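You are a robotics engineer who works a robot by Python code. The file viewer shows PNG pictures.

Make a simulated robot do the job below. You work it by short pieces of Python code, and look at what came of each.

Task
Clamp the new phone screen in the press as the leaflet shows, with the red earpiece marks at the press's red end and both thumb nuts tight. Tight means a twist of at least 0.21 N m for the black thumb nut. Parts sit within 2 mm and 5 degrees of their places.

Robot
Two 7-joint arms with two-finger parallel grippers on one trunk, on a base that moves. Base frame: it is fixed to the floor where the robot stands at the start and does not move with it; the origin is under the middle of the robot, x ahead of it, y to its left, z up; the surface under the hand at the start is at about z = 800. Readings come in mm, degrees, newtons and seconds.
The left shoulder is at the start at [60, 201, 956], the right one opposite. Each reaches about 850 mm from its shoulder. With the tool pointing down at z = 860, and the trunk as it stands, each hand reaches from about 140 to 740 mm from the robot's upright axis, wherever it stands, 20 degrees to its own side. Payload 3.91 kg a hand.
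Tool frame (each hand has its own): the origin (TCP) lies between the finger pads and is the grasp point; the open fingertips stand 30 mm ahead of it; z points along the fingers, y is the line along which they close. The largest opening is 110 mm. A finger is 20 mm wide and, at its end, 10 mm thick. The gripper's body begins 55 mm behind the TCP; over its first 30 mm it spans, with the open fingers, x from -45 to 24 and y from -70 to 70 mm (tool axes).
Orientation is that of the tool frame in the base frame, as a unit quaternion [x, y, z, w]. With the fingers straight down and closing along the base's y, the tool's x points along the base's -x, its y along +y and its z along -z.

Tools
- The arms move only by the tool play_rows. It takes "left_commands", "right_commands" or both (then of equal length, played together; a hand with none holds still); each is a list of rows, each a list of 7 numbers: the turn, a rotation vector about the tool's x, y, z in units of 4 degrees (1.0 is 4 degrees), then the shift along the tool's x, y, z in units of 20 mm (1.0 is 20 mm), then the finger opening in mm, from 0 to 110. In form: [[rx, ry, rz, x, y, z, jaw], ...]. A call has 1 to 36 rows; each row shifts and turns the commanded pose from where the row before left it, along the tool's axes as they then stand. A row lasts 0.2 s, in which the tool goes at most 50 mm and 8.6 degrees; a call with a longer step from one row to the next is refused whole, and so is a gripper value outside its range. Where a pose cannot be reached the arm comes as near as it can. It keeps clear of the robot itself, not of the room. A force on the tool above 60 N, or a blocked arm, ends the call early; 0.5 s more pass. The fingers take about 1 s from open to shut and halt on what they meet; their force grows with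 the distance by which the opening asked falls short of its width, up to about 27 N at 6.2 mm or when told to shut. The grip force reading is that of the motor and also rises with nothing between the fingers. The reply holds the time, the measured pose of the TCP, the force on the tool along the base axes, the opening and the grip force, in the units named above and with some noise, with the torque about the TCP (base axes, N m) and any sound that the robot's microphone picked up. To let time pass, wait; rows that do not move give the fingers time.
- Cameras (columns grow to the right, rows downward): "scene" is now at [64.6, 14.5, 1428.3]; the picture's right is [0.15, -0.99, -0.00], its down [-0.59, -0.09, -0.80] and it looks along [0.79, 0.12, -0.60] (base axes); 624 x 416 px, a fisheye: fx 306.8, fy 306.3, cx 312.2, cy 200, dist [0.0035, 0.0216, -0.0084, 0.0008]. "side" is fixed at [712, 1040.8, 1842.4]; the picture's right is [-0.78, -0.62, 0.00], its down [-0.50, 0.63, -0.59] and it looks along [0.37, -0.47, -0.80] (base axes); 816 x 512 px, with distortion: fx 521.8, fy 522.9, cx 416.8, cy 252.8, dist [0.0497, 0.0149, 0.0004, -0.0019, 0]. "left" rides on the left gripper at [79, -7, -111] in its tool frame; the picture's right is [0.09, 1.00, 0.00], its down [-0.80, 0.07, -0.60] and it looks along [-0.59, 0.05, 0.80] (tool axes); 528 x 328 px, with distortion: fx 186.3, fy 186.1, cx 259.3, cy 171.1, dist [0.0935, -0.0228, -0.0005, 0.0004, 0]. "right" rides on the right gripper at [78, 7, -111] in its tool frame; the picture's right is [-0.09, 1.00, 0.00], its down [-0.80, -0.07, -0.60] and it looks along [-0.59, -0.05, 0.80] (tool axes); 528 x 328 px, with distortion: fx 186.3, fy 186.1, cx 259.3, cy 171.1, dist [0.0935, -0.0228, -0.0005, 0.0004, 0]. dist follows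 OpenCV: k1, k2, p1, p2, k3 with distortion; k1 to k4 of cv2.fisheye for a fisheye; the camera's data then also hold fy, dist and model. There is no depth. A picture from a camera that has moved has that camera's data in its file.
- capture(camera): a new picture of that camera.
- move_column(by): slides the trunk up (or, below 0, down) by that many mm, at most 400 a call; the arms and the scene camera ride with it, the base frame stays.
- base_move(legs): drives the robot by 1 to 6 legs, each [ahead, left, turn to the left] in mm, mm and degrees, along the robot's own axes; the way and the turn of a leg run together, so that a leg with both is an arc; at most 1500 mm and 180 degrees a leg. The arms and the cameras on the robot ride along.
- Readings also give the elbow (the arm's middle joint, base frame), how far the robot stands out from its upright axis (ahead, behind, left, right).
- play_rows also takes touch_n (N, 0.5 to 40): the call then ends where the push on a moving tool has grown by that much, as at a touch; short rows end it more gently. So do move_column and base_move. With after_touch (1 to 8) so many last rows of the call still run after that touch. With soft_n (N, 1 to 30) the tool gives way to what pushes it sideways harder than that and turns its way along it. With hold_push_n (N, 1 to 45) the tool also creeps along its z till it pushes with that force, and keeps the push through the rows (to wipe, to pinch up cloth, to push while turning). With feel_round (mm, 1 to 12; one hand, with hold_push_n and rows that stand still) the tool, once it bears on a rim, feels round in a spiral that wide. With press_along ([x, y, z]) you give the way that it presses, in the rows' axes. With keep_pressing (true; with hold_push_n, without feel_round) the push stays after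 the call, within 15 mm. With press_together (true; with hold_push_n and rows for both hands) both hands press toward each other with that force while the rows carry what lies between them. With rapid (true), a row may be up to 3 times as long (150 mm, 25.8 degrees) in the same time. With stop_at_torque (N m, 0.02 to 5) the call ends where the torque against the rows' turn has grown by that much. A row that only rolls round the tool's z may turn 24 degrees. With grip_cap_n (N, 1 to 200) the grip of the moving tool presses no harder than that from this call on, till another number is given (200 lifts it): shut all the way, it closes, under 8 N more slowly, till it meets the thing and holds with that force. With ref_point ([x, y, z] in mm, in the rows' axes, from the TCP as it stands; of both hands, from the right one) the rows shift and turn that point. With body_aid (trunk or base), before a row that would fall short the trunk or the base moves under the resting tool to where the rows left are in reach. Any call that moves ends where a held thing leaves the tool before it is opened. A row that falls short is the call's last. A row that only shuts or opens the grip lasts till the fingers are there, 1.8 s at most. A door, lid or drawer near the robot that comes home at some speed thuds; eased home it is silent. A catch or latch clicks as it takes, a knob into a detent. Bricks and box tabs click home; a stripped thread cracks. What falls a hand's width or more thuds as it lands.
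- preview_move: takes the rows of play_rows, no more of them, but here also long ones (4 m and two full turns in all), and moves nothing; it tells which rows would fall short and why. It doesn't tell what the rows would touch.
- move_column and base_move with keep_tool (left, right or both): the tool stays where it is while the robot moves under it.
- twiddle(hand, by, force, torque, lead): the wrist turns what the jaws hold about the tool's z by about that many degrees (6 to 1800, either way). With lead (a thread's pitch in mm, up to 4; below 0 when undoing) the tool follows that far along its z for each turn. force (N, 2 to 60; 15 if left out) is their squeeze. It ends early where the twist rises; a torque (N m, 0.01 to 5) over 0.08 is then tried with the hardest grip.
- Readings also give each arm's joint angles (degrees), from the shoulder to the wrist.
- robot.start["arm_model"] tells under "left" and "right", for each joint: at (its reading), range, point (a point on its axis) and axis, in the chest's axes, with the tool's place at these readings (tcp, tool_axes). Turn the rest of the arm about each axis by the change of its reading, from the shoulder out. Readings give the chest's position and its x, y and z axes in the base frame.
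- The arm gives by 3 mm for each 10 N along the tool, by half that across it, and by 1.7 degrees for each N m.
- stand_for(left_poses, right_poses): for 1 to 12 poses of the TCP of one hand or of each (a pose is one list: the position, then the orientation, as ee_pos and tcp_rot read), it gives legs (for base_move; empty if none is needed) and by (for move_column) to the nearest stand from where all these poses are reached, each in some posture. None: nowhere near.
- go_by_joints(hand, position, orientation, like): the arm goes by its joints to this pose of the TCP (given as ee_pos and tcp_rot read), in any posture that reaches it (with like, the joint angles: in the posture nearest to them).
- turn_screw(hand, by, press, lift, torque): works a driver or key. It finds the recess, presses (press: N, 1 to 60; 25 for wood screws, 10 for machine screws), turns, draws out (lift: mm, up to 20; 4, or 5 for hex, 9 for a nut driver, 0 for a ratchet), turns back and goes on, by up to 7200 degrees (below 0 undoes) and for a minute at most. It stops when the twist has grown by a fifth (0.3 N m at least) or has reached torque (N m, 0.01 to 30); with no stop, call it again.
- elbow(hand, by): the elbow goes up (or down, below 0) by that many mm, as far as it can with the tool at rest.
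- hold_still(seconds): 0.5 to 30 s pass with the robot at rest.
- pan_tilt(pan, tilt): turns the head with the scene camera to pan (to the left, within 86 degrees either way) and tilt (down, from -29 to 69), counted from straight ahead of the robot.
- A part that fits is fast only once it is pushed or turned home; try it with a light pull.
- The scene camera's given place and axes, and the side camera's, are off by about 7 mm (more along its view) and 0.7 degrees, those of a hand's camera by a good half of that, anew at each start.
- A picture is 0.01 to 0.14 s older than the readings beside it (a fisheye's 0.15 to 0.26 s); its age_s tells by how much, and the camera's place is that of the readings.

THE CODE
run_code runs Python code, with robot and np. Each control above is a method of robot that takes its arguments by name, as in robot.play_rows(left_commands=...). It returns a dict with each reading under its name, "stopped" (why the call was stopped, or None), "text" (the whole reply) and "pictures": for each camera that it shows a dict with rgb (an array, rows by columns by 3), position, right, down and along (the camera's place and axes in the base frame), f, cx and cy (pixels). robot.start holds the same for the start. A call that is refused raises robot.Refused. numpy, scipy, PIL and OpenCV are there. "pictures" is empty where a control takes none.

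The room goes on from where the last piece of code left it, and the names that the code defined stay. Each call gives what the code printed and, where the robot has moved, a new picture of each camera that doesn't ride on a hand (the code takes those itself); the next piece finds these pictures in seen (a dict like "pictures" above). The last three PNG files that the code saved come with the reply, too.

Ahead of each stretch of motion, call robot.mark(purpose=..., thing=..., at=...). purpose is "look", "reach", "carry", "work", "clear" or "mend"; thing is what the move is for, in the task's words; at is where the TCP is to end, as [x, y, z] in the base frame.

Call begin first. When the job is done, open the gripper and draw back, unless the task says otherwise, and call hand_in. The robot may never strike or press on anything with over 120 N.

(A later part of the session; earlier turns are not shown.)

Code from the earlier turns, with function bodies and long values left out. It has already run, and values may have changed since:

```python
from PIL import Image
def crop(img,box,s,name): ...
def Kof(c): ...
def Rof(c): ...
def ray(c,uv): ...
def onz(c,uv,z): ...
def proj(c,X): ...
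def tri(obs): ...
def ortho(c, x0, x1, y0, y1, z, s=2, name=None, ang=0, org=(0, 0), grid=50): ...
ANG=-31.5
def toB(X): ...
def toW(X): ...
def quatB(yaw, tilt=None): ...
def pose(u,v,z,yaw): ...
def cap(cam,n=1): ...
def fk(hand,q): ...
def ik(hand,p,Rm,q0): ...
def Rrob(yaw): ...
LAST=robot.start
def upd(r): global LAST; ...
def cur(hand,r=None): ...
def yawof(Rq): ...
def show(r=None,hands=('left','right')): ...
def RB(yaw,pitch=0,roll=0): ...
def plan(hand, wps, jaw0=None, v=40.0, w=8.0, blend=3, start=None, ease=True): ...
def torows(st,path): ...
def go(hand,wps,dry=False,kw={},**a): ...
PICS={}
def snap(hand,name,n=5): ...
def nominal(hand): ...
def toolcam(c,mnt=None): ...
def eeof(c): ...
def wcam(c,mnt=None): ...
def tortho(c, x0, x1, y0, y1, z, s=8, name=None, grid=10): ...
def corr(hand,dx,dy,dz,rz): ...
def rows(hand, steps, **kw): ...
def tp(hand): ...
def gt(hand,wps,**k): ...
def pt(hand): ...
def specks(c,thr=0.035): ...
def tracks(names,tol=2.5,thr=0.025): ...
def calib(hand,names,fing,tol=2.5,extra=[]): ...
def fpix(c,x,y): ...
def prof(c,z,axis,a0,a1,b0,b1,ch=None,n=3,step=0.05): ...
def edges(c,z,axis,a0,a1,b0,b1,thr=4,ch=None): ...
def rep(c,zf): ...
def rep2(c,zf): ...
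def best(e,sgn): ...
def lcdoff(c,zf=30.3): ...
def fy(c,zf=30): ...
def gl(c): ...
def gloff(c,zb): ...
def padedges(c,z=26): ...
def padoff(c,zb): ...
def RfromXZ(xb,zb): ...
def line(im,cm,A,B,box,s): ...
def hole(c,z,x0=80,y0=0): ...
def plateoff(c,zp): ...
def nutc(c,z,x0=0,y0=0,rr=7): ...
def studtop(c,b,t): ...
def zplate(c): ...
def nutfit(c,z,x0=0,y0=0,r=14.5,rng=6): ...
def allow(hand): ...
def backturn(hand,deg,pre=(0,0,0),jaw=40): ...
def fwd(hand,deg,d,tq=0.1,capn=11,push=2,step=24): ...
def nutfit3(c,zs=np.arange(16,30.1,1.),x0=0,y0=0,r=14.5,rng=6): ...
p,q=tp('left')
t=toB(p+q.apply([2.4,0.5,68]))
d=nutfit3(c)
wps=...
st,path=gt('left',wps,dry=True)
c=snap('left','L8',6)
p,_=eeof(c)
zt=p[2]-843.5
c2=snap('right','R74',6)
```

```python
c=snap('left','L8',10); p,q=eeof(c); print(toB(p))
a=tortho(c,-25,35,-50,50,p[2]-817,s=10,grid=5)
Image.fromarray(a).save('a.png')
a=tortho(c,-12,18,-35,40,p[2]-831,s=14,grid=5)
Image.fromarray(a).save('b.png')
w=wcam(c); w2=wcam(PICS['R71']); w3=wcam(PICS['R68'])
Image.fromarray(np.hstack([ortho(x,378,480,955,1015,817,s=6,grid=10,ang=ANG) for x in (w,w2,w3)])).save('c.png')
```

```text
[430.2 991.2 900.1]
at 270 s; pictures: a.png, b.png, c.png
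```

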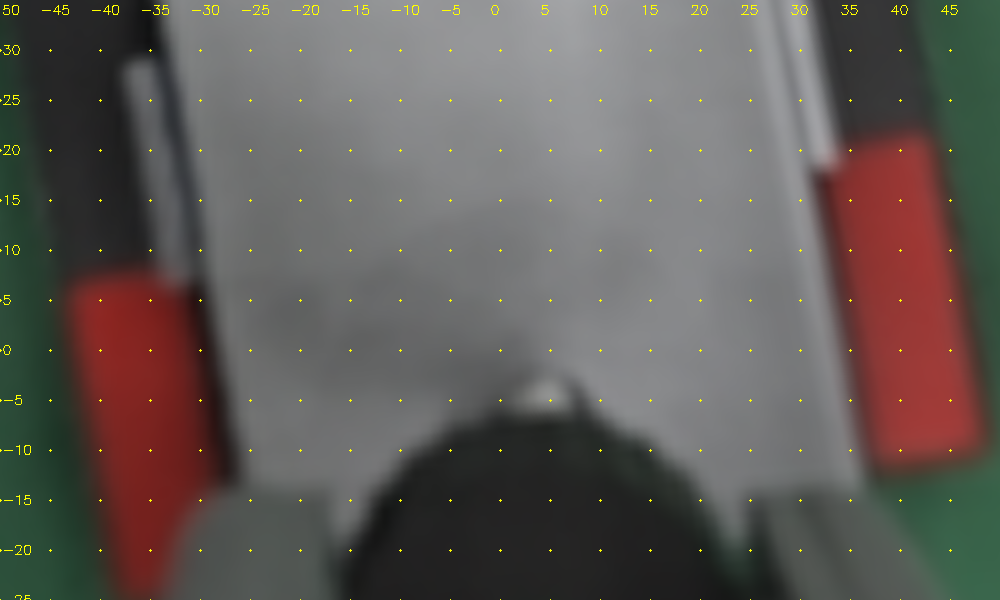

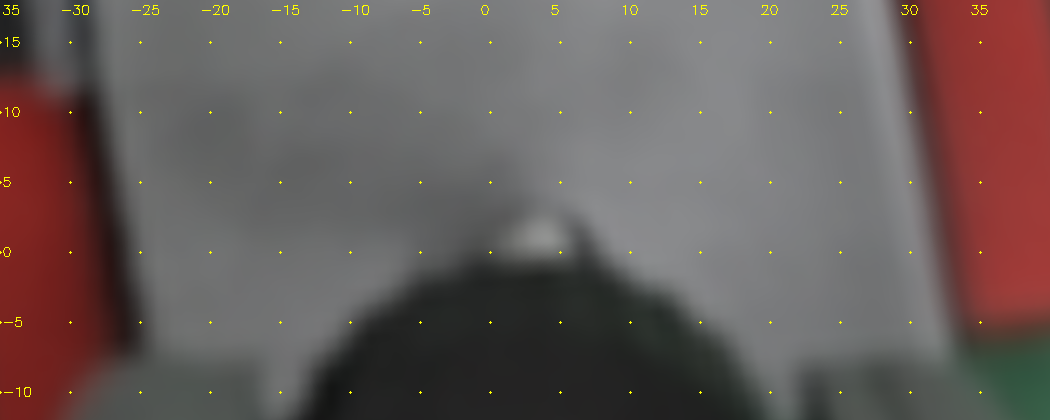

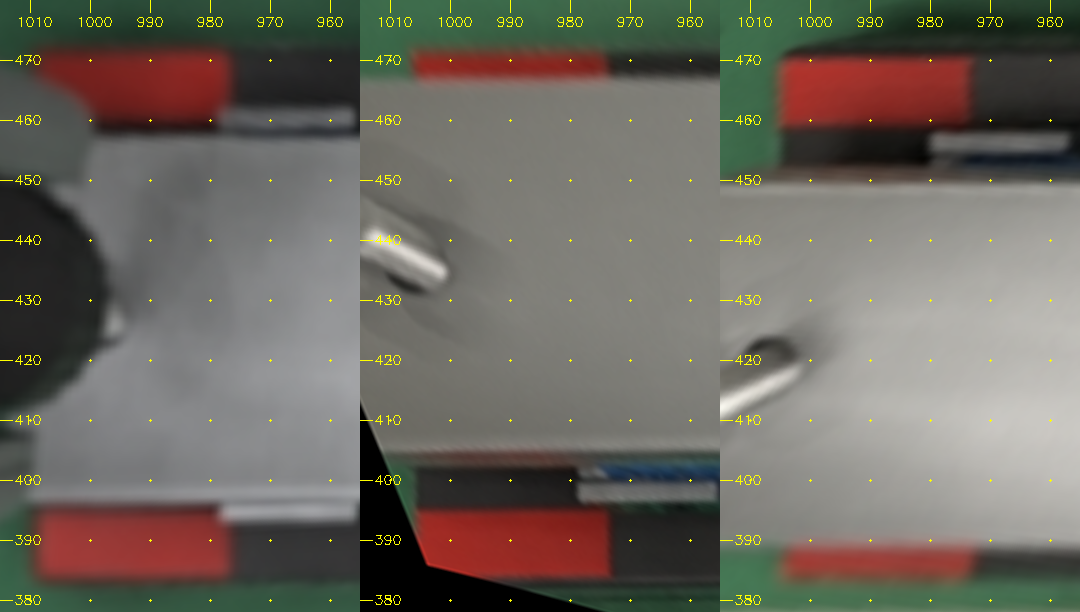

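```python
gt('left',[([427.6,991.8,884.5],RB(80),0,6)],blend=2)
c=snap('left','L9',10); p,q=eeof(c)
w=wcam(c); ortho(w,375,482,955,1015,817,s=9,grid=10,ang=ANG,name='a.png')
print('hole',nutc(c,23),nutfit(c,23),'bench',toB(p+q.apply([-0.2,0.3,33])))
tortho(c,-25,35,-50,50,p[2]-817,s=10,grid=5,name='b.png')
c2=snap('right','R75',8); crop(c2['rgb'],(440,100,510,165),13,'c.png')
```

```text
t 271.6 stopped None
left B [427.7 990.1 884.2] yaw 80.02 lean(u,v) 0.13 0.19 F [ 0.4 -0.3  0.1] T [0.01, -0.01, 0.0] w 29.1 g 15.2 q [-54.  50.  18.  89. -24.  64. 162.]
  true [428.15, 990.57, 884.16] yaw 80.06 lean 0.23 0.17
hole [-0.8  0.5  7. ] [-0.4  0.4] bench [428.  990.9 851.2]
at 272 s; pictures: scene, side, a.png, b.png, c.png
```

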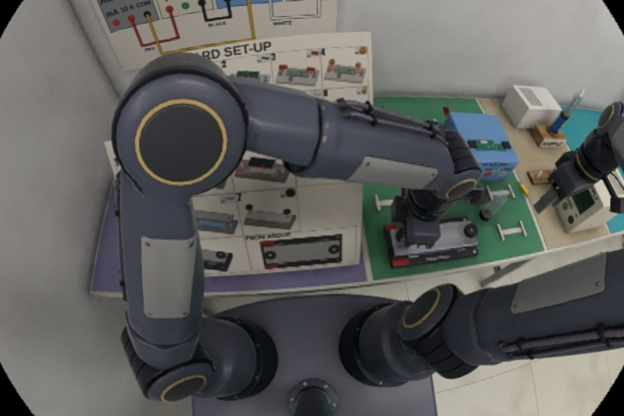

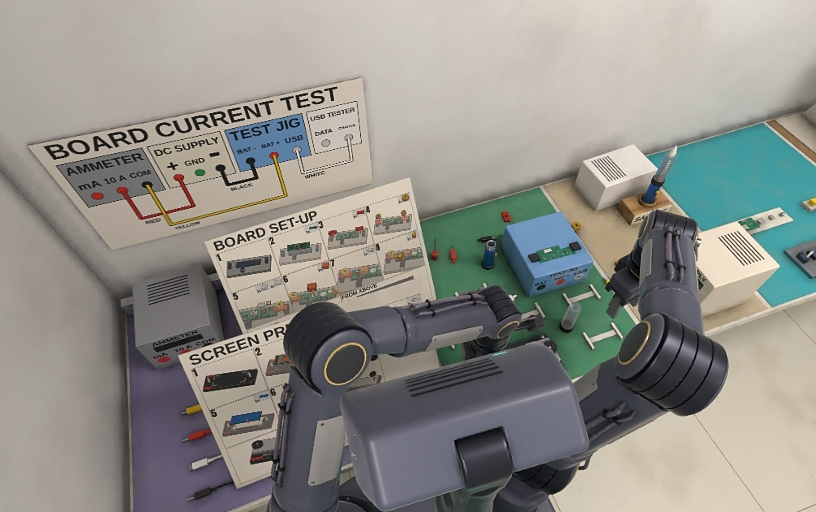

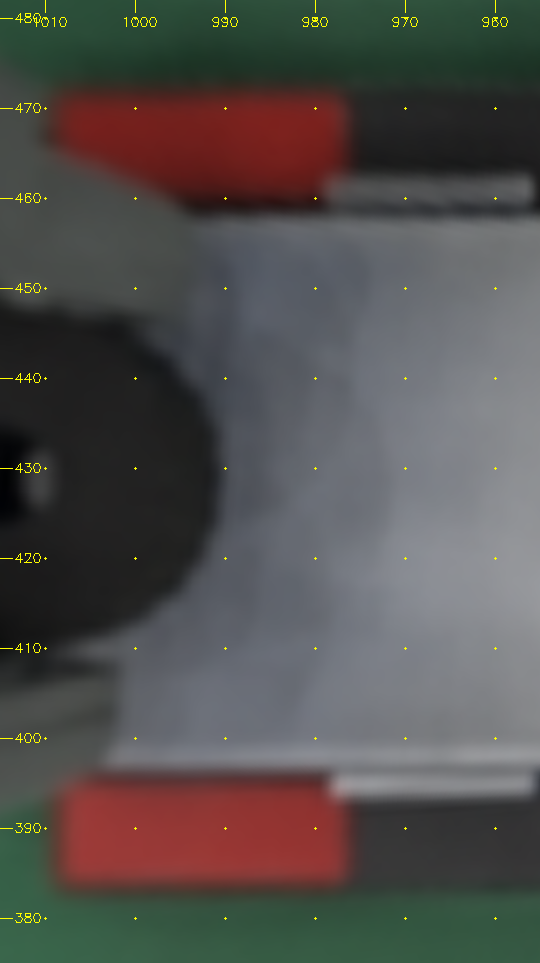

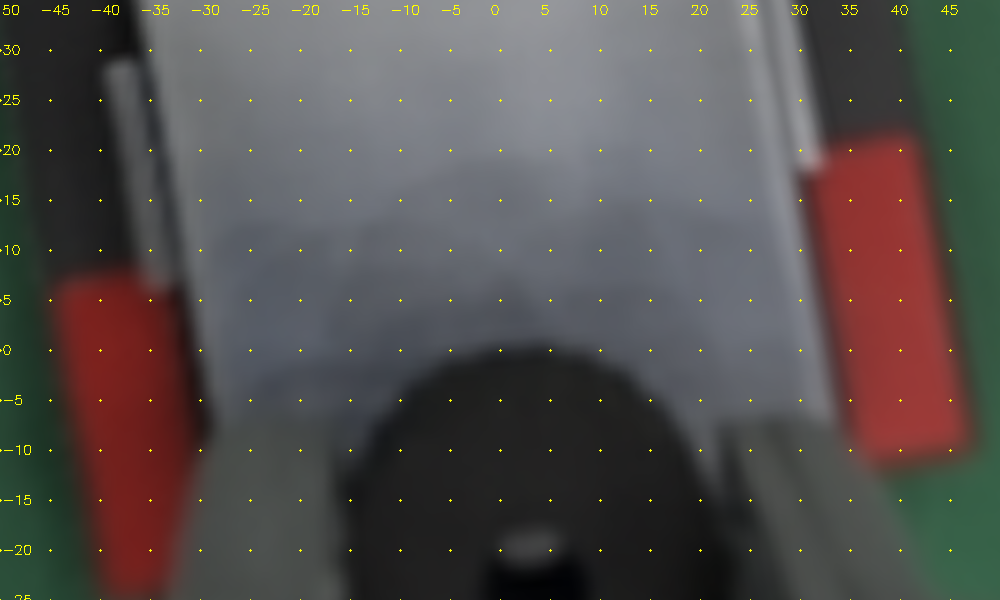

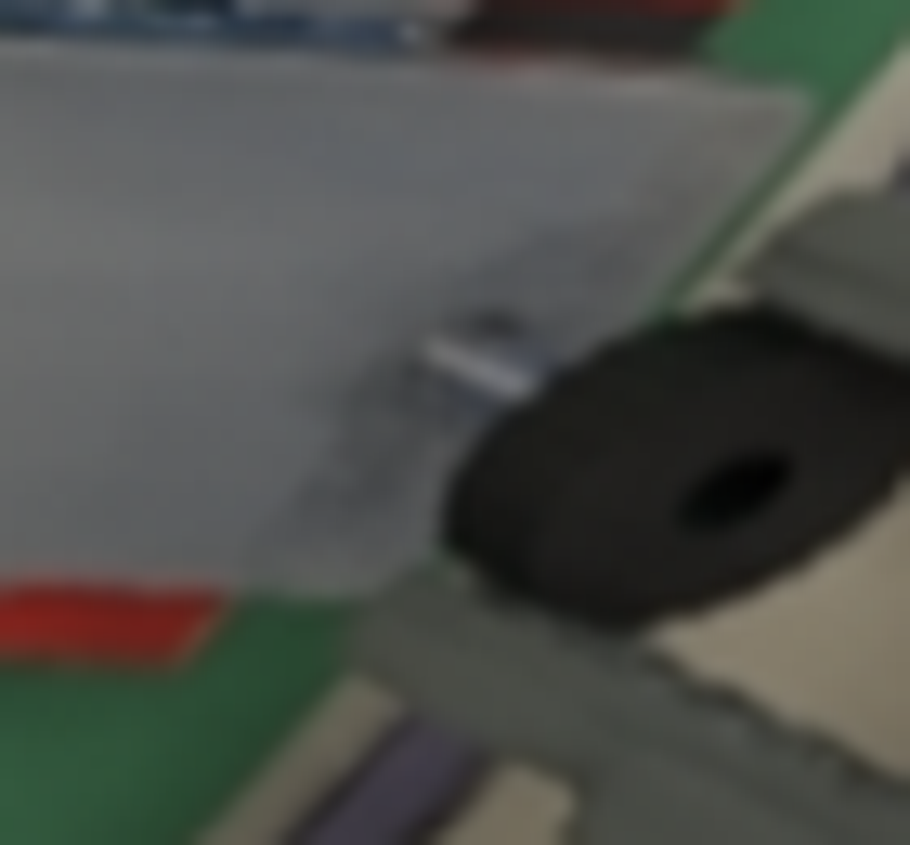

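```python
r=rows('left',[(-0.4,0.3,2,0,0)]+[(0,0,1.2,0,0)]*10,touch_n=2.5); pt('left')
c=snap('left','L10',8); p,q=eeof(c)
w=wcam(c); ortho(w,375,482,955,1015,817,s=7,grid=10,ang=ANG,name='a.png')
tortho(c,-25,25,-30,30,23,s=12,name='b.png'); print(nutfit(c,23))
```

```text
t 274.0 stopped stopped in row 10 (left hand): the force on the tool changed by as much as was asked; the commanded pose now lies on the row's line, as far along as the tool got
left B [427.3 991.7 873.6] yaw 80.02 lean(u,v) 0.22 0.12 F [ 1.1 -1.9 -0.5] T [-0.01, 0.03, 0.02] w 29.1 g 15.0 q [-54.  51.  17.  90. -25.  62. 162.]
  true [427.75, 991.84, 873.65] yaw 80.05 lean 0.32 0.22
[-0.   0.4]
at 274 s; pictures: scene, side, a.png, b.png
```

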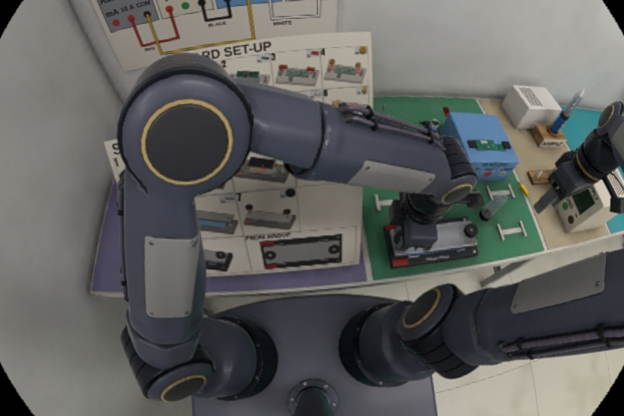

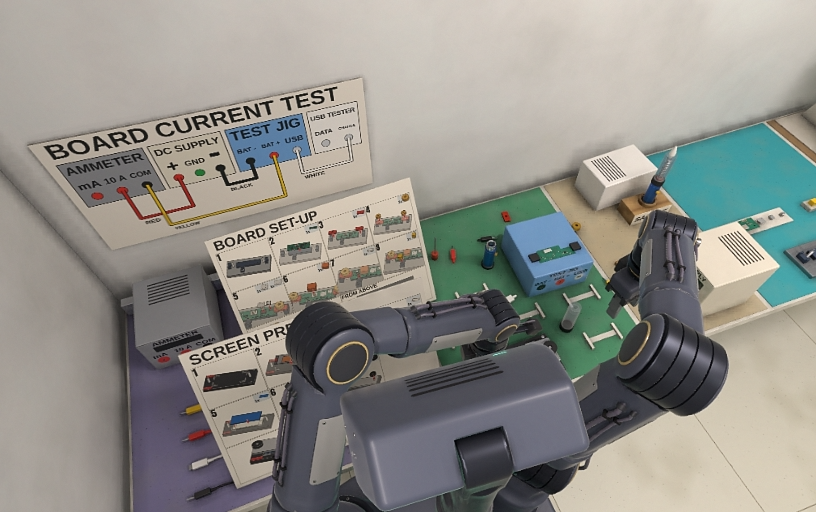

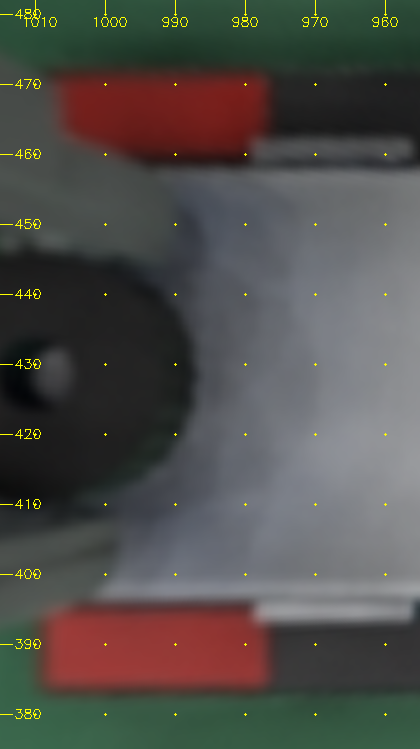

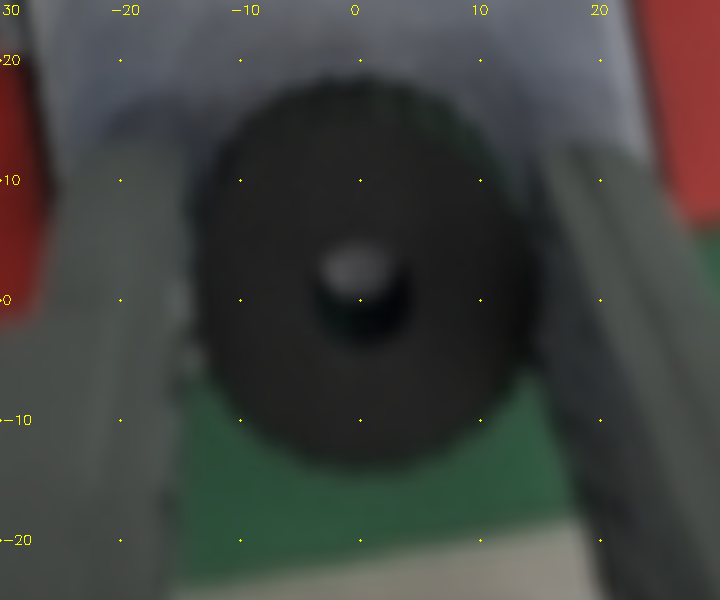

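```python
robot.mark(purpose='work',thing='black thumb nut (left stud)',at=list(toW([427.7,991.5,866])))
r=rows('left',[(0,0,0,23,0)]*7,hold_push_n=3,stop_at_torque=0.15); pt('left'); allow('left'); print('elbow',toB(LAST['left_elbow']))
c=snap('left','L11',8)
Image.fromarray(c['rgb']).resize((1056,656),Image.LANCZOS).save('a.png')
tortho(c,-25,25,-30,30,23,s=12,name='b.png'); print(nutfit(c,23))
```

```text
t 276.1 stopped None
left B [427.6 989.8 873.2] yaw -80.83 lean(u,v) 0.17 -0.46 F [ 0.9 -5.8  2.3] T [-0.11, 0.07, 0.0] w 29.1 g 15.6 q [-36.  60.  47.  90. -49.  72.  18.]
  true [429.01, 992.19, 872.65] yaw -80.98 lean 0.32 -0.33
["left joints allow a turn about the tool's z of: [200.0, -200.0]"]
elbow [ 470.1 1291.1 1170. ]
[-0.   0.4]
at 276 s; pictures: scene, side, a.png, b.png
```

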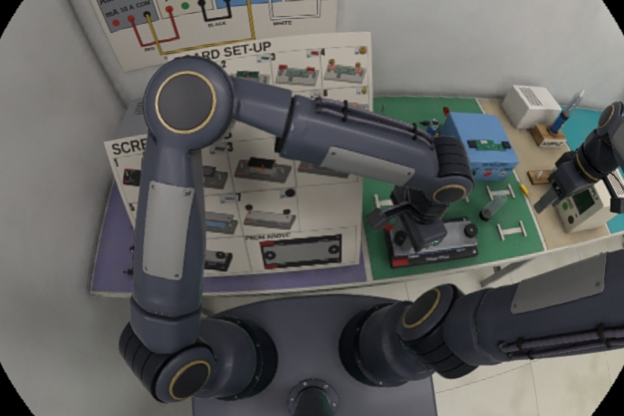

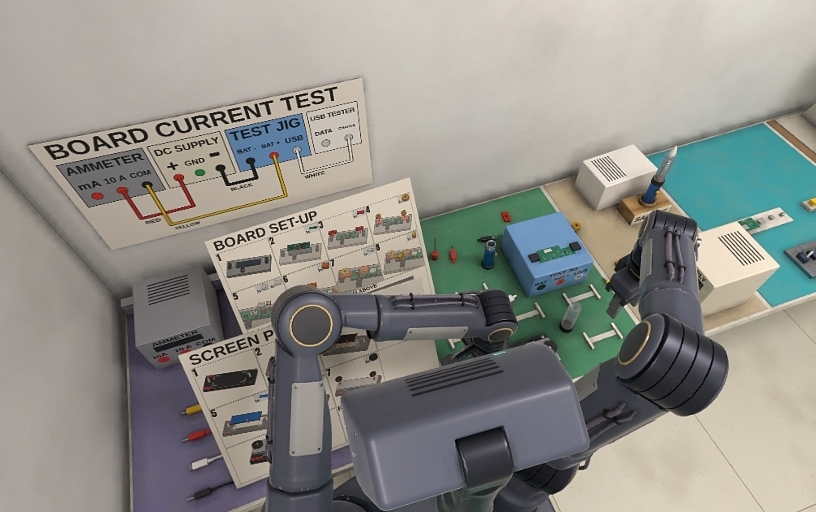

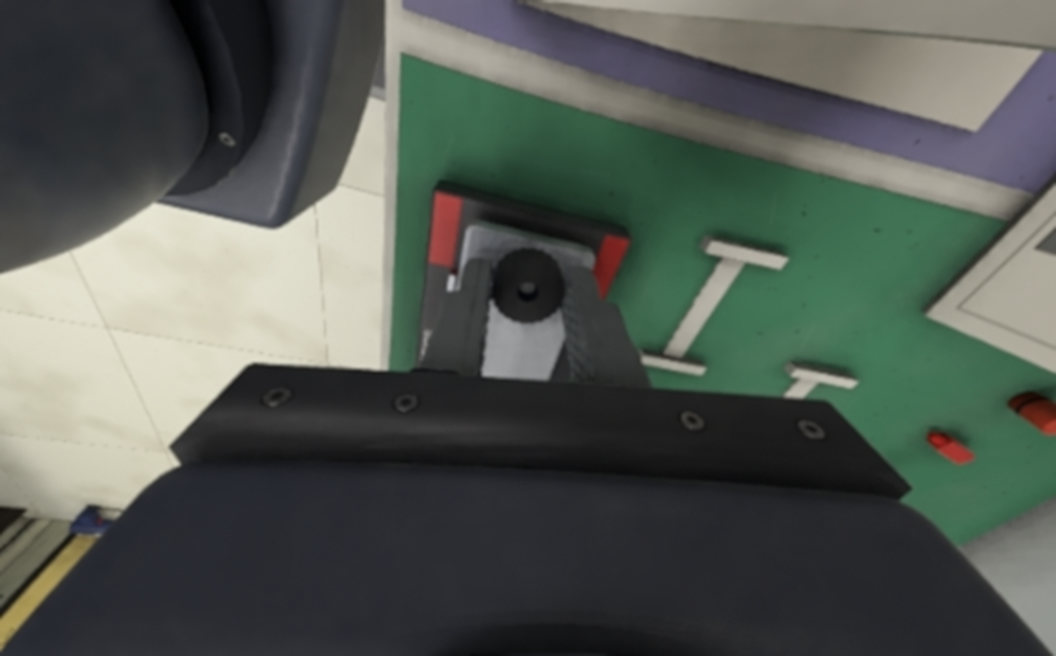

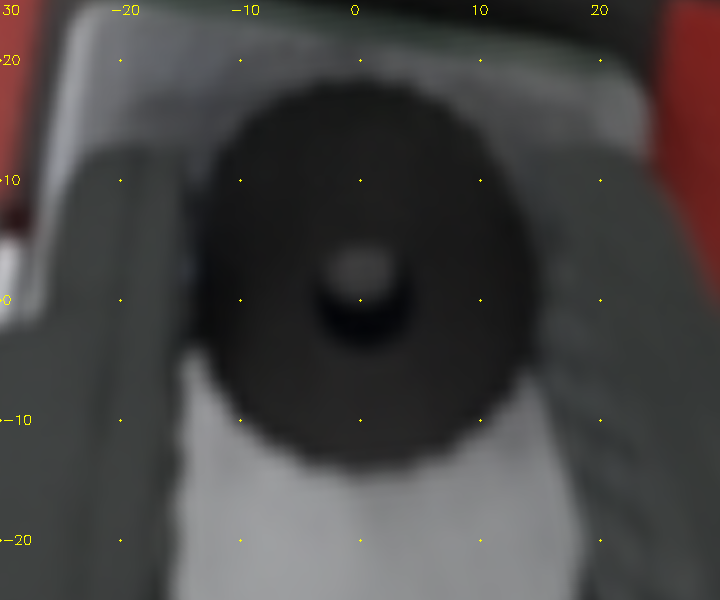

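```python
def backturn(hand,deg,pre=(0,0,0),jaw=40):
    n=int(np.ceil((deg-6)/24))
    return rows(hand,[(0,0,0,0,jaw),(pre[0],pre[1],pre[2],-6,jaw)]+[(0,0,0,-(deg-6)/n,jaw)]*n)
backturn('left',170,pre=(0,0,0))
c=snap('left','L12',4); d=nutfit3(c); print(d,nutfit(c,23)); pt('left'); allow('left'); print('elbow',toB(LAST['left_elbow']))
tortho(c,-30,30,-35,35,23,s=10,name='b.png')
```

```text
t 279.6 stopped None
left B [428.3 992.6 870.4] yaw 89.50 lean(u,v) 0.28 0.50 F [-0.4  0.1 -0.1] T [-0.01, 0.02, 0.04] w 40.1 g 0.0 q [-61.  50.   7.  90. -16.  60. 165.]
[ 2.4  0.4 19. ] [-0.4  0.6]
  true [427.85, 991.89, 870.37] yaw 89.35 lean 0.19 0.36
["left joints allow a turn about the tool's z of: [360.0, -30.0]"]
elbow [ 359.9 1252.2 1233.9]
at 280 s; pictures: scene, side, b.png
```

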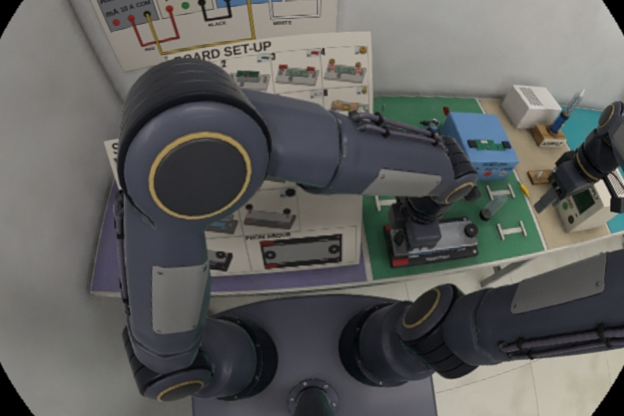

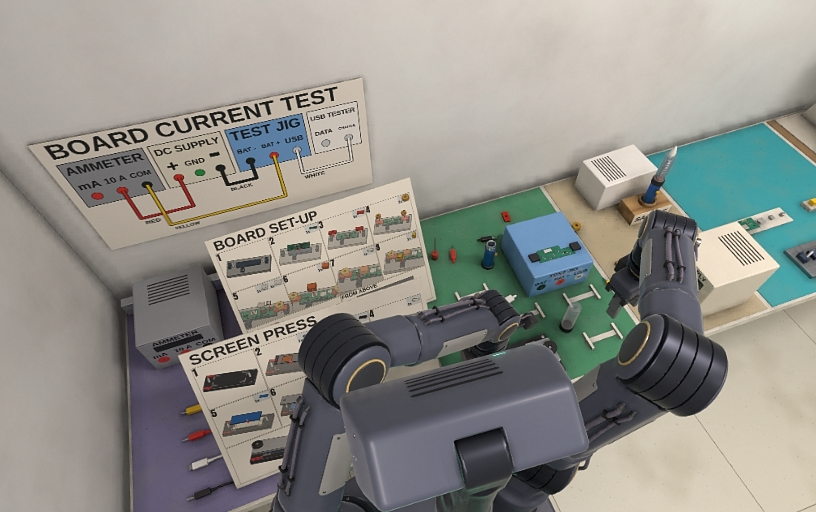

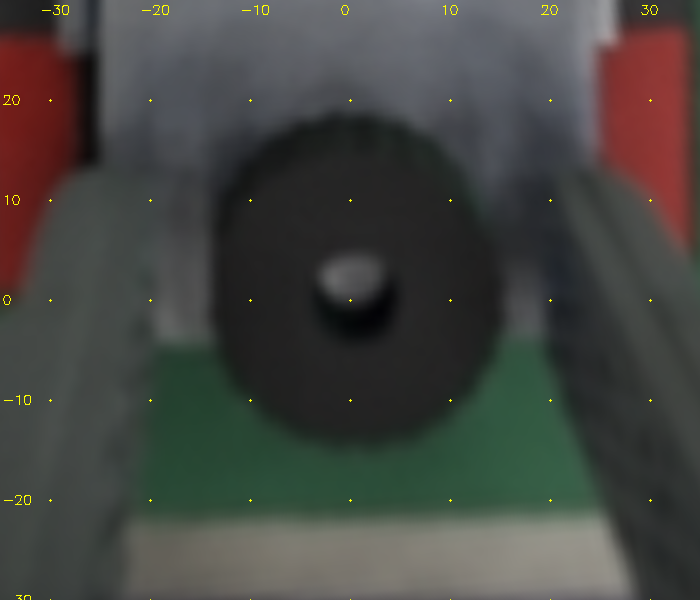

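```python
TURN={'left':0.}
def fwd(hand,deg,d,tq=0.1,capn=11,push=1.5,step=24):
    d=np.array(d,float); d[np.abs(d)<0.5]=0
    st=([(d[0],d[1],d[2],0,34)] if np.any(d) else [])+[(0,0,0,0,0)]
    rows(hand,st,grip_cap_n=capn)
    n=int(np.ceil(deg/step))
    return rows(hand,[(0,0,0,deg/n,0)]*n,hold_push_n=push,stop_at_torque=tq)
def cycle_left(back=True,tq=0.1,y0=88,y1=-80,**k):
    if back:
        backturn('left',y0-yawof(cur('left')[1]))
    c=snap('left','Lc',4); p,q=eeof(c); z=0.5*(p[2]+cur('left')[0][2])
    top=849.7-1.25*TURN['left']/360; zt=z-top
    d=nutfit(c,zt); dz=float(np.clip(zt-22.,-1.5,1.5))
    print('  nut',d,'zt %.1f'%zt,'elbow',toB(LAST['left_elbow']))
    assert np.abs(d).max()<4 and LAST['left_elbow'][2]>1205
    ya=yawof(cur('left')[1])
    r=fwd('left',ya-y1,(d[0],d[1],dz),tq=tq,**k)
    TURN['left']+=ya-yawof(cur('left')[1]); e=toB(LAST['left_elbow']); print('  turned',TURN['left'],'elbow',e)
    return r,e
for i in range(3):
    r,e=cycle_left(back=i>0)
    if r['stopped'] or e[2]<1155: break
c=snap('left','L13',6)
tortho(c,-25,25,-30,30,22,s=12,name='b.png')
```

```text
nut [1.3 0.5] zt 20.7 elbow [ 359.9 1252.2 1233.9]
t 280.8 stopped None
left B [427.6 991.6 872.6] yaw 89.14 lean(u,v) 0.01 0.26 F [-0.   1.6  1.9] T [0.01, -0.03, 0.0] w 28.5 g 9.6 q [-62.  50.   5.  90. -14.  60. 164.]
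t 282.9 stopped None
left B [427.9 990.9 871.2] yaw -80.52 lean(u,v) 0.52 -0.24 F [ 3.3 -2.5  0.3] T [-0.12, 0.1, 0.01] w 28.5 g 10.4 q [-40.  57.  40.  90. -43.  69.  15.]
  turned 170.0164168654846 elbow [ 450.  1285.1 1186.3]
t 286.1 stopped None
left B [426.4 991.5 870.1] yaw 88.37 lean(u,v) 0.13 0.45 F [0.9 1.  0.1] T [-0.01, 0.0, -0.03] w 39.8 g 0.1 q [-65.  50.   1.  90. -11.  59. 160.]
  nut [ 0.9 -0.7] zt 21.0 elbow [ 341.5 1247.3 1236.6]
t 287.3 stopped None
left B [427.5 992.9 872. ] yaw 88.37 lean(u,v) 0.26 -0.02 F [-2.   0.3  2. ] T [-0.05, 0.03, 0.05] w 29.3 g 9.8 q [-65.  50.   1.  90. -11.  59. 160.]
t 289.6 stopped None
left B [428.2 990.5 871.2] yaw -80.67 lean(u,v) 0.15 0.06 F [-2.6 -0.2  2. ] T [-0.02, 0.01, 0.02] w 29.3 g 9.6 q [-42.  56.  36.  90. -40.  68.  13.]
  turned 339.06507546900013 elbow [ 441.3 1281.9 1195. ]
t 292.3 stopped None
left B [428.1 991.5 871.3] yaw 88.63 lean(u,v) -0.10 0.06 F [0.1 0.6 1.1] T [-0.01, 0.02, 0.01] w 40.4 g 0.1 q [-67.  50.  -2.  90.  -8.  59. 158.]
  nut [-0.4  0.7] zt 23.5 elbow [ 335.3 1245.  1242.3]
t 293.5 stopped None
left B [426.7 992.3 869.9] yaw 88.32 lean(u,v) 0.33 0.34 F [1.3 2.2 1.5] T [-0.02, -0.06, -0.02] w 29.1 g 9.0 q [-67.  50.  -2.  90.  -8.  58. 158.]
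t 295.7 stopped None
left B [427.8 990.7 869.1] yaw -80.52 lean(u,v) 0.31 -0.14 F [-0.9 -4.5  0.4] T [-0.11, -0.02, 0.02] w 29.0 g 9.3 q [-43.  56.  34.  90. -39.  66.  12.]
  turned 508.21086247147997 elbow [ 434.9 1280.4 1199.7]
at 296 s; pictures: scene, side, b.png
```

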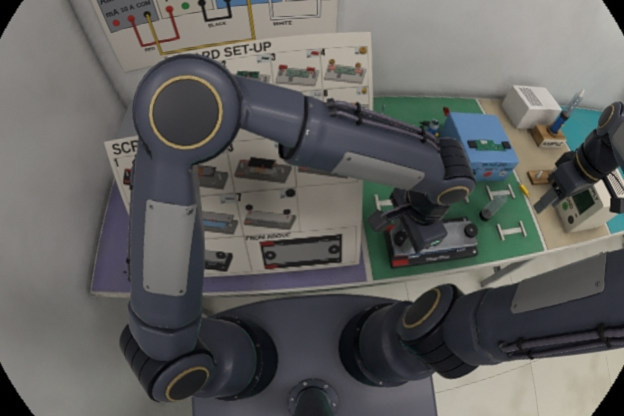

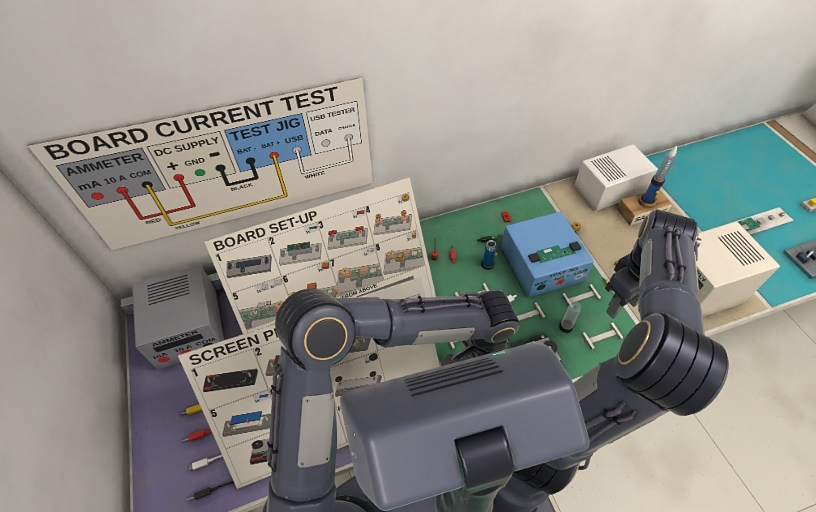

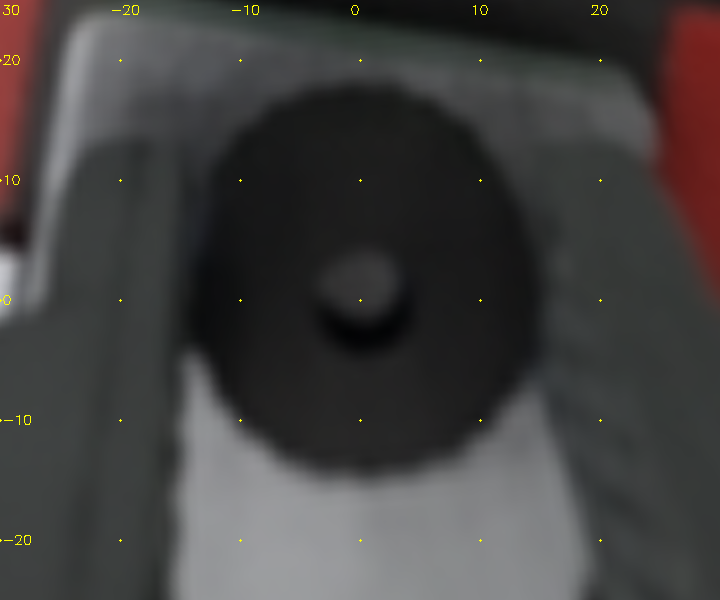

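```python
for i in range(4):
    r,e=cycle_left(y0=96,y1=-84)
    if r['stopped'] or e[2]<1155: break
c=snap('left','L14',6)
tortho(c,-25,25,-30,30,22,s=12,name='b.png')
c2=snap('right','R76',8); crop(c2['rgb'],(315,65,528,175),5,'c.png')
```

```text
t 298.7 stopped None
left B [428.1 991.  869.4] yaw 96.34 lean(u,v) 0.25 0.26 F [ 0.  -0.6 -0.8] T [0.0, 0.02, 0.01] w 40.1 g 0.1 q [-70.  51.  -8.  90.  -3.  58. 163.]
  nut [-1.2  0.9] zt 22.2 elbow [ 317.4 1234.7 1242.4]
t 299.9 stopped None
left B [428.  992.  868.5] yaw 96.18 lean(u,v) 0.31 0.10 F [ 0.5 -0.5 -0.3] T [-0.06, 0.0, -0.01] w 28.6 g 9.6 q [-72.  50.  -9.  90.  -2.  58. 162.]
t 302.1 stopped None
left B [427.3 990.  868.3] yaw -84.24 lean(u,v) 0.51 -0.25 F [ 1.9 -6.   2.4] T [-0.07, 0.08, 0.04] w 28.8 g 9.3 q [-45.  55.  31.  90. -36.  65.   7.]
  turned 688.7838216499538 elbow [ 426.7 1275.3 1204.6]
t 305.4 stopped None
left B [427.8 992.2 867.1] yaw 96.43 lean(u,v) 0.46 0.16 F [-0.5 -0.4  0.6] T [0.0, -0.02, 0.01] w 39.6 g 0.0 q [-74.  51. -12.  90.   0.  58. 160.]
  nut [-0.2 -0.7] zt 20.1 elbow [ 306.3 1226.6 1243.4]
t 306.5 stopped None
left B [426.7 992.1 869.1] yaw 96.34 lean(u,v) 0.36 -0.05 F [ 1.  -0.2 -0.8] T [0.03, -0.08, -0.01] w 28.8 g 10.4 q [-73.  51. -12.  90.   0.  57. 160.]
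t 308.9 stopped None
left B [428.5 990.  868. ] yaw -84.65 lean(u,v) 0.20 -0.10 F [ 1.8 -3.7  0.3] T [-0.01, -0.01, 0.02] w 28.7 g 10.0 q [-46.  54.  29.  90. -35.  64.   5.]
  turned 869.8651526010873 elbow [ 420.8 1275.9 1206.7]
t 311.8 stopped None
left B [425.8 992.8 865.6] yaw 96.59 lean(u,v) 0.25 0.26 F [ 0.9  0.9 -0.3] T [0.02, 0.03, -0.01] w 39.5 g 0.0 q [-75.  52. -15.  90.   3.  57. 158.]
  nut [ 0.2 -0.1] zt 19.3 elbow [ 296.5 1222.6 1240. ]
t 313.0 stopped None
left B [427.4 992.2 869.5] yaw 96.59 lean(u,v) 0.30 0.36 F [ 1.3 -0.6  2.6] T [-0.02, 0.04, -0.02] w 28.9 g 10.2 q [-76.  51. -15.  90.   3.  58. 158.]
t 315.4 stopped None
left B [427.  990.9 868.3] yaw -84.33 lean(u,v) 0.31 -0.15 F [ 2.1 -4.1  0.1] T [-0.06, 0.02, 0.03] w 28.8 g 10.1 q [-47.  54.  27.  90. -33.  64.   4.]
  turned 1050.7892412005517 elbow [ 415.8 1271.9 1209.9]
t 318.2 stopped None
left B [425.6 992.5 868.4] yaw 96.18 lean(u,v) 0.41 0.05 F [-0.2  0.3 -0.1] T [0.0, 0.0, -0.01] w 39.4 g 0.0 q [-77.  52. -17.  91.   5.  57. 156.]
  nut [ 0.4 -0. ] zt 22.1 elbow [ 293.5 1223.1 1242.8]
t 319.3 stopped None
left B [426.1 992.7 868.3] yaw 96.18 lean(u,v) 0.30 0.36 F [0.7 1.9 0.6] T [0.02, 0.02, 0.0] w 28.6 g 9.9 q [-77.  52. -17.  90.   5.  58. 156.]
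t 321.5 stopped None
left B [427.5 990.  866.1] yaw -84.08 lean(u,v) 0.36 -0.31 F [-0.8 -4.6  0.8] T [-0.13, 0.08, 0.02] w 28.5 g 10.1 q [-48.  53.  25.  90. -32.  63.   3.]
  turned 1231.0452090148476 elbow [ 410.7 1271.2 1215.8]
at 322 s; pictures: scene, side, b.png, c.png
```

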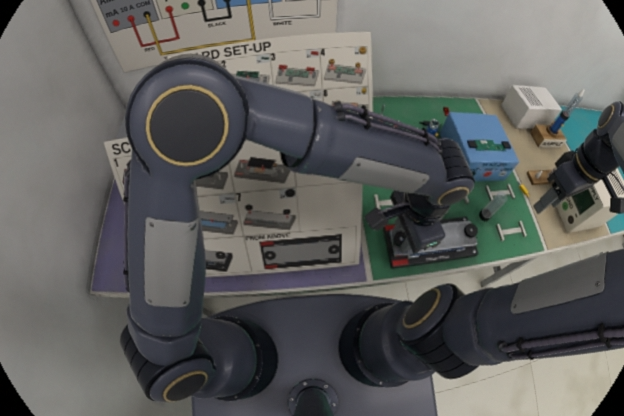

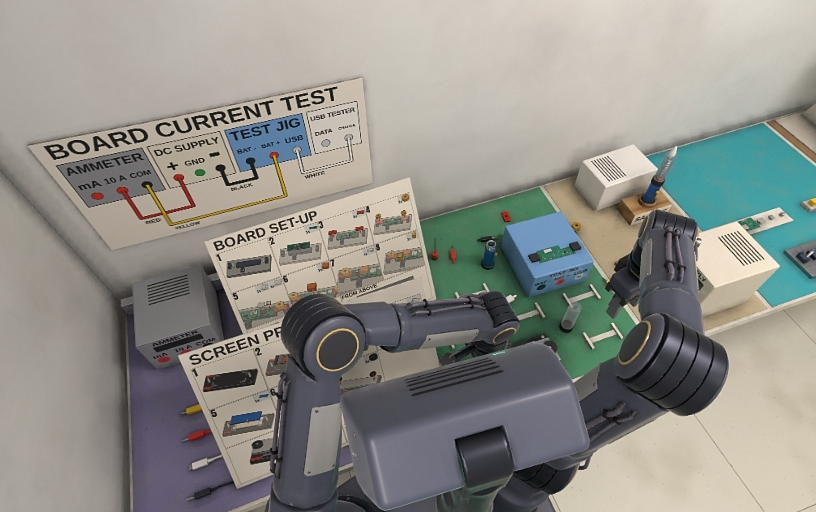

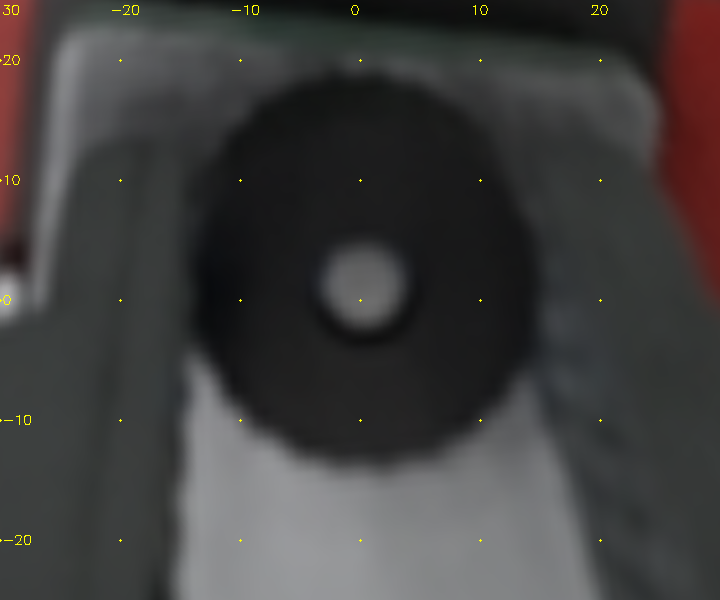

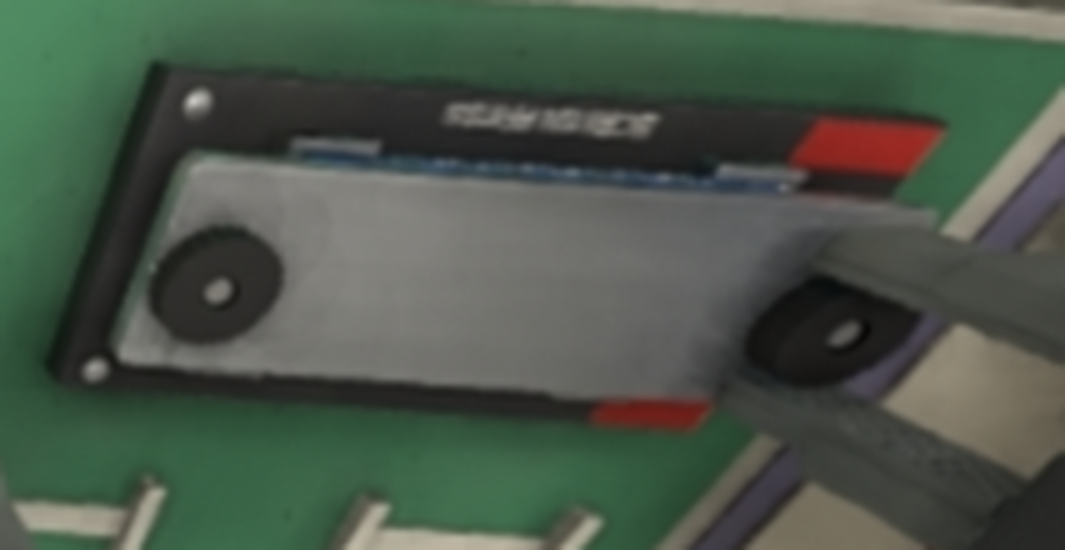

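```python
r,e=cycle_left(y0=96,y1=-84,tq=0.1,step=14,capn=16)
print(r['text'][-900:])
c=snap('left','L15',6)
tortho(c,-25,25,-30,30,22,s=12,name='b.png')
c2=snap('right','R77',8); crop(c2['rgb'],(315,65,528,175),5,'c.png')
```

```text
t 324.9 stopped None
left B [428.5 992.2 867. ] yaw 96.34 lean(u,v) 0.15 0.31 F [-0.5 -0.3  0.1] T [0.01, 0.04, 0.01] w 39.3 g 0.0 q [-78.  52. -19.  90.   7.  58. 155.]
  nut [-0.7  0.9] zt 21.3 elbow [ 287.8 1214.8 1237.5]
t 325.9 stopped None
left B [425.6 992.9 867.4] yaw 96.02 lean(u,v) 0.15 0.31 F [ 3.2 -0.7  1.3] T [0.01, 0.01, -0.02] w 28.5 g 15.1 q [-78.  52. -19.  90.   7.  58. 155.]
t 327.5 stopped stopped in row 6 (left hand): the torque grew by the amount asked; the commanded pose is now the measured one
left B [429.6 991.1 866.5] yaw 37.92 lean(u,v) 0.48 -0.09 F [ 0.7 -0.5  0. ] T [-0.09, 0.04, -0.04] w 28.5 g 15.2 q [-68.  50.  -5.  91.  -6.  57. 106.]
  turned 1289.458298530509 elbow [ 325.8 1236.2 1238.8]
pper_width: 28.5
left_grasp_force: 15.2
left_joint angles: [-68.5, 50.4, -5.2, 90.6, -5.8, 57.2, 106.0]
left_elbow: [923.7, 883.8, 1238.8]
right_ee_pos: [722.1, 377.7, 971.9]
right_tcp_rot: [0.184, 0.983, 0.001, -0.001]
right_contact_force: [-0.6, -0.3, 0.3]
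right_torque: [0.0, 0.02, -0.01]
right_gripper_width: 44.0
right_grasp_force: 0.1
right_joint angles: [43.9, -7.5, -2.4, 102.1, -14.8, 71.3, -53.2]
right_elbow: [641.1, 662.5, 1280.3]
left joints allow a turn about the tool's z of: [320.0, -80.0]
trunk travel left (down, up): [-398.0, 192.0]
robot x, y, heading: [763.1, 923.2, -31.2]
stands out: [308.0, 287.0, 291.0, 551.0]
chest position: [766.8, 921.9, 954.0]
chest axes: [[0.8563, -0.5165, -0.0009], [0.5165, 0.8563, 0.0016], [0.0, -0.0019, 1.0]]
head pan, tilt: [-4.9, 60.1]
stopped in row 6 (left hand): the torque grew by the amount asked; the commanded pose is now the measured one
at 328 s; pictures: scene, side, b.png, c.png
```

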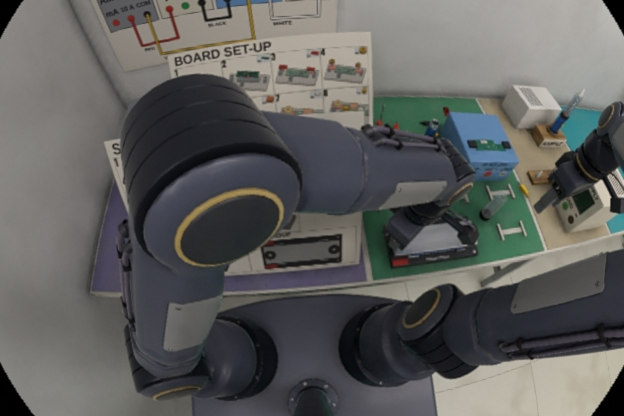

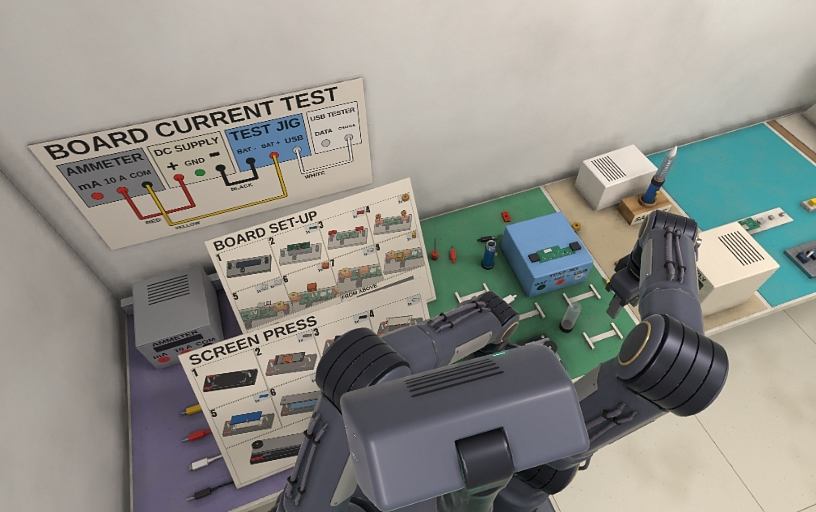

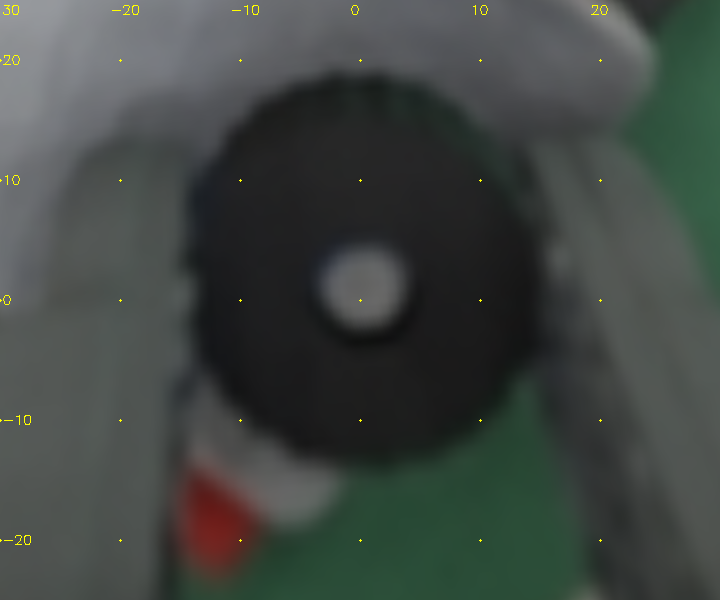

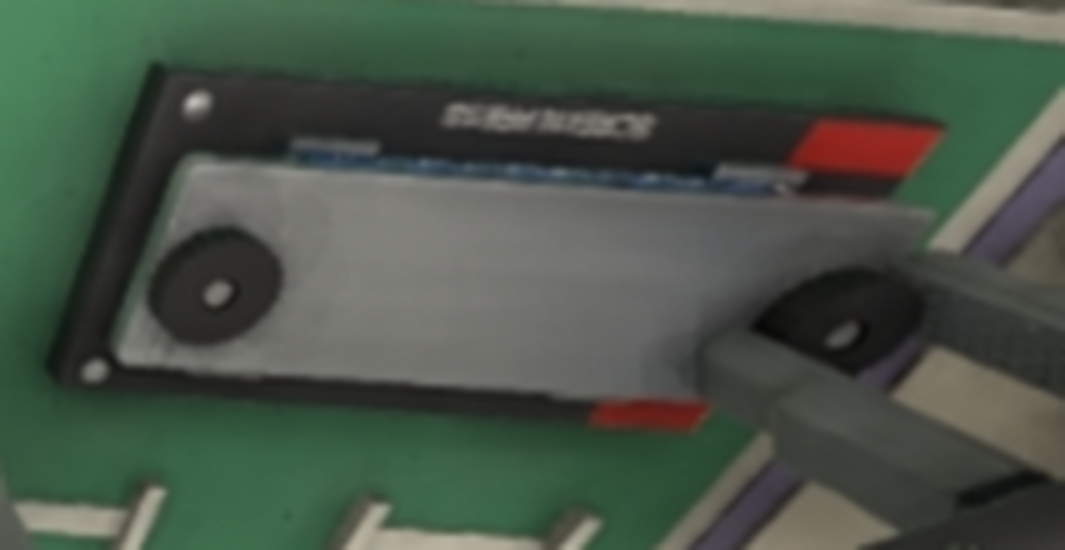

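```python
def tz(hand,r=None):
    r=r or LAST; return r[hand+'_torque'][2]
robot.mark(purpose='work',thing='black thumb nut (left stud), tighten',at=list(toW([428,991.5,866.5])))
r=rows('left',[(0,0,0,0,0)]*2,grip_cap_n=27)
r=rows('left',[(0,0,0,1.5,0)]*3+[(0,0,0,0,0)]*2)
print([l for l in r['text'].split('\n') if 'left' in l and ('mean' in l or 'torque' in l)])
```

```text
t 328.2 stopped None
left B [429.6 991.1 866.5] yaw 38.04 lean(u,v) 0.51 0.07 F [ 0.9 -0.1  0.1] T [-0.1, 0.01, 0.01] w 28.0 g 26.6 q [-69.  50.  -5.  91.  -6.  57. 106.]
t 329.3 stopped None
left B [429.7 991.1 866.5] yaw 33.33 lean(u,v) 0.57 -0.04 F [ 0.7 -1.3  0.8] T [-0.04, -0.03, 0.1] w 28.0 g 26.3 q [-68.  50.  -4.  91.  -7.  57. 102.]
['left_mean force: [0.22, -1.0, 0.22]', 'left_torque: [-0.04, -0.03, 0.1]']
at 329 s; pictures: scene, side
```

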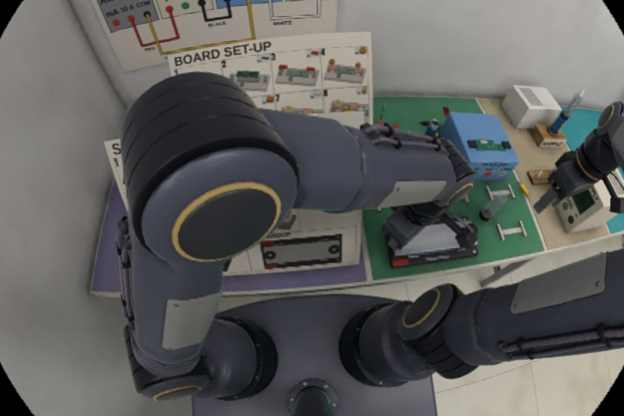

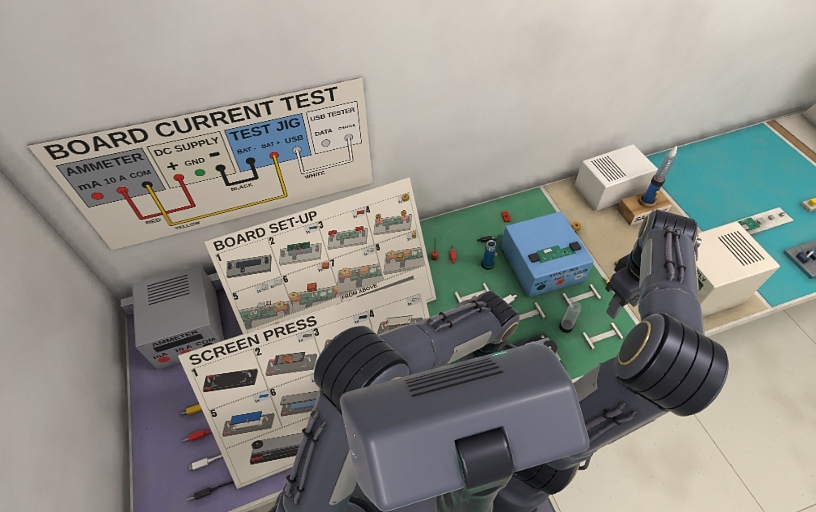

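```python
r=rows('left',[(0,0,0,4,0)]*6+[(0,0,0,0,0)]*1,stop_at_torque=0.2)
print([l for l in r['text'].split('\n') if 'left' in l and ('mean' in l or 'torque' in l)])
```

```text
t 331.2 stopped stopped in row 5 (left hand): the torque grew by the amount asked; the commanded pose is now the measured one
left B [429.9 990.7 866.5] yaw 17.83 lean(u,v) 0.41 -0.06 F [ 1.5 -1.5  0.3] T [0.24, -0.09, -0.22] w 28.0 g 26.3 q [-65.  50.  -0.  91. -10.  57.  89.]
['left_torque: [0.24, -0.09, -0.22]', 'stopped in row 5 (left hand): the torque grew by the amount asked; the commanded pose is now the measured one']
at 331 s; pictures: scene, side
```

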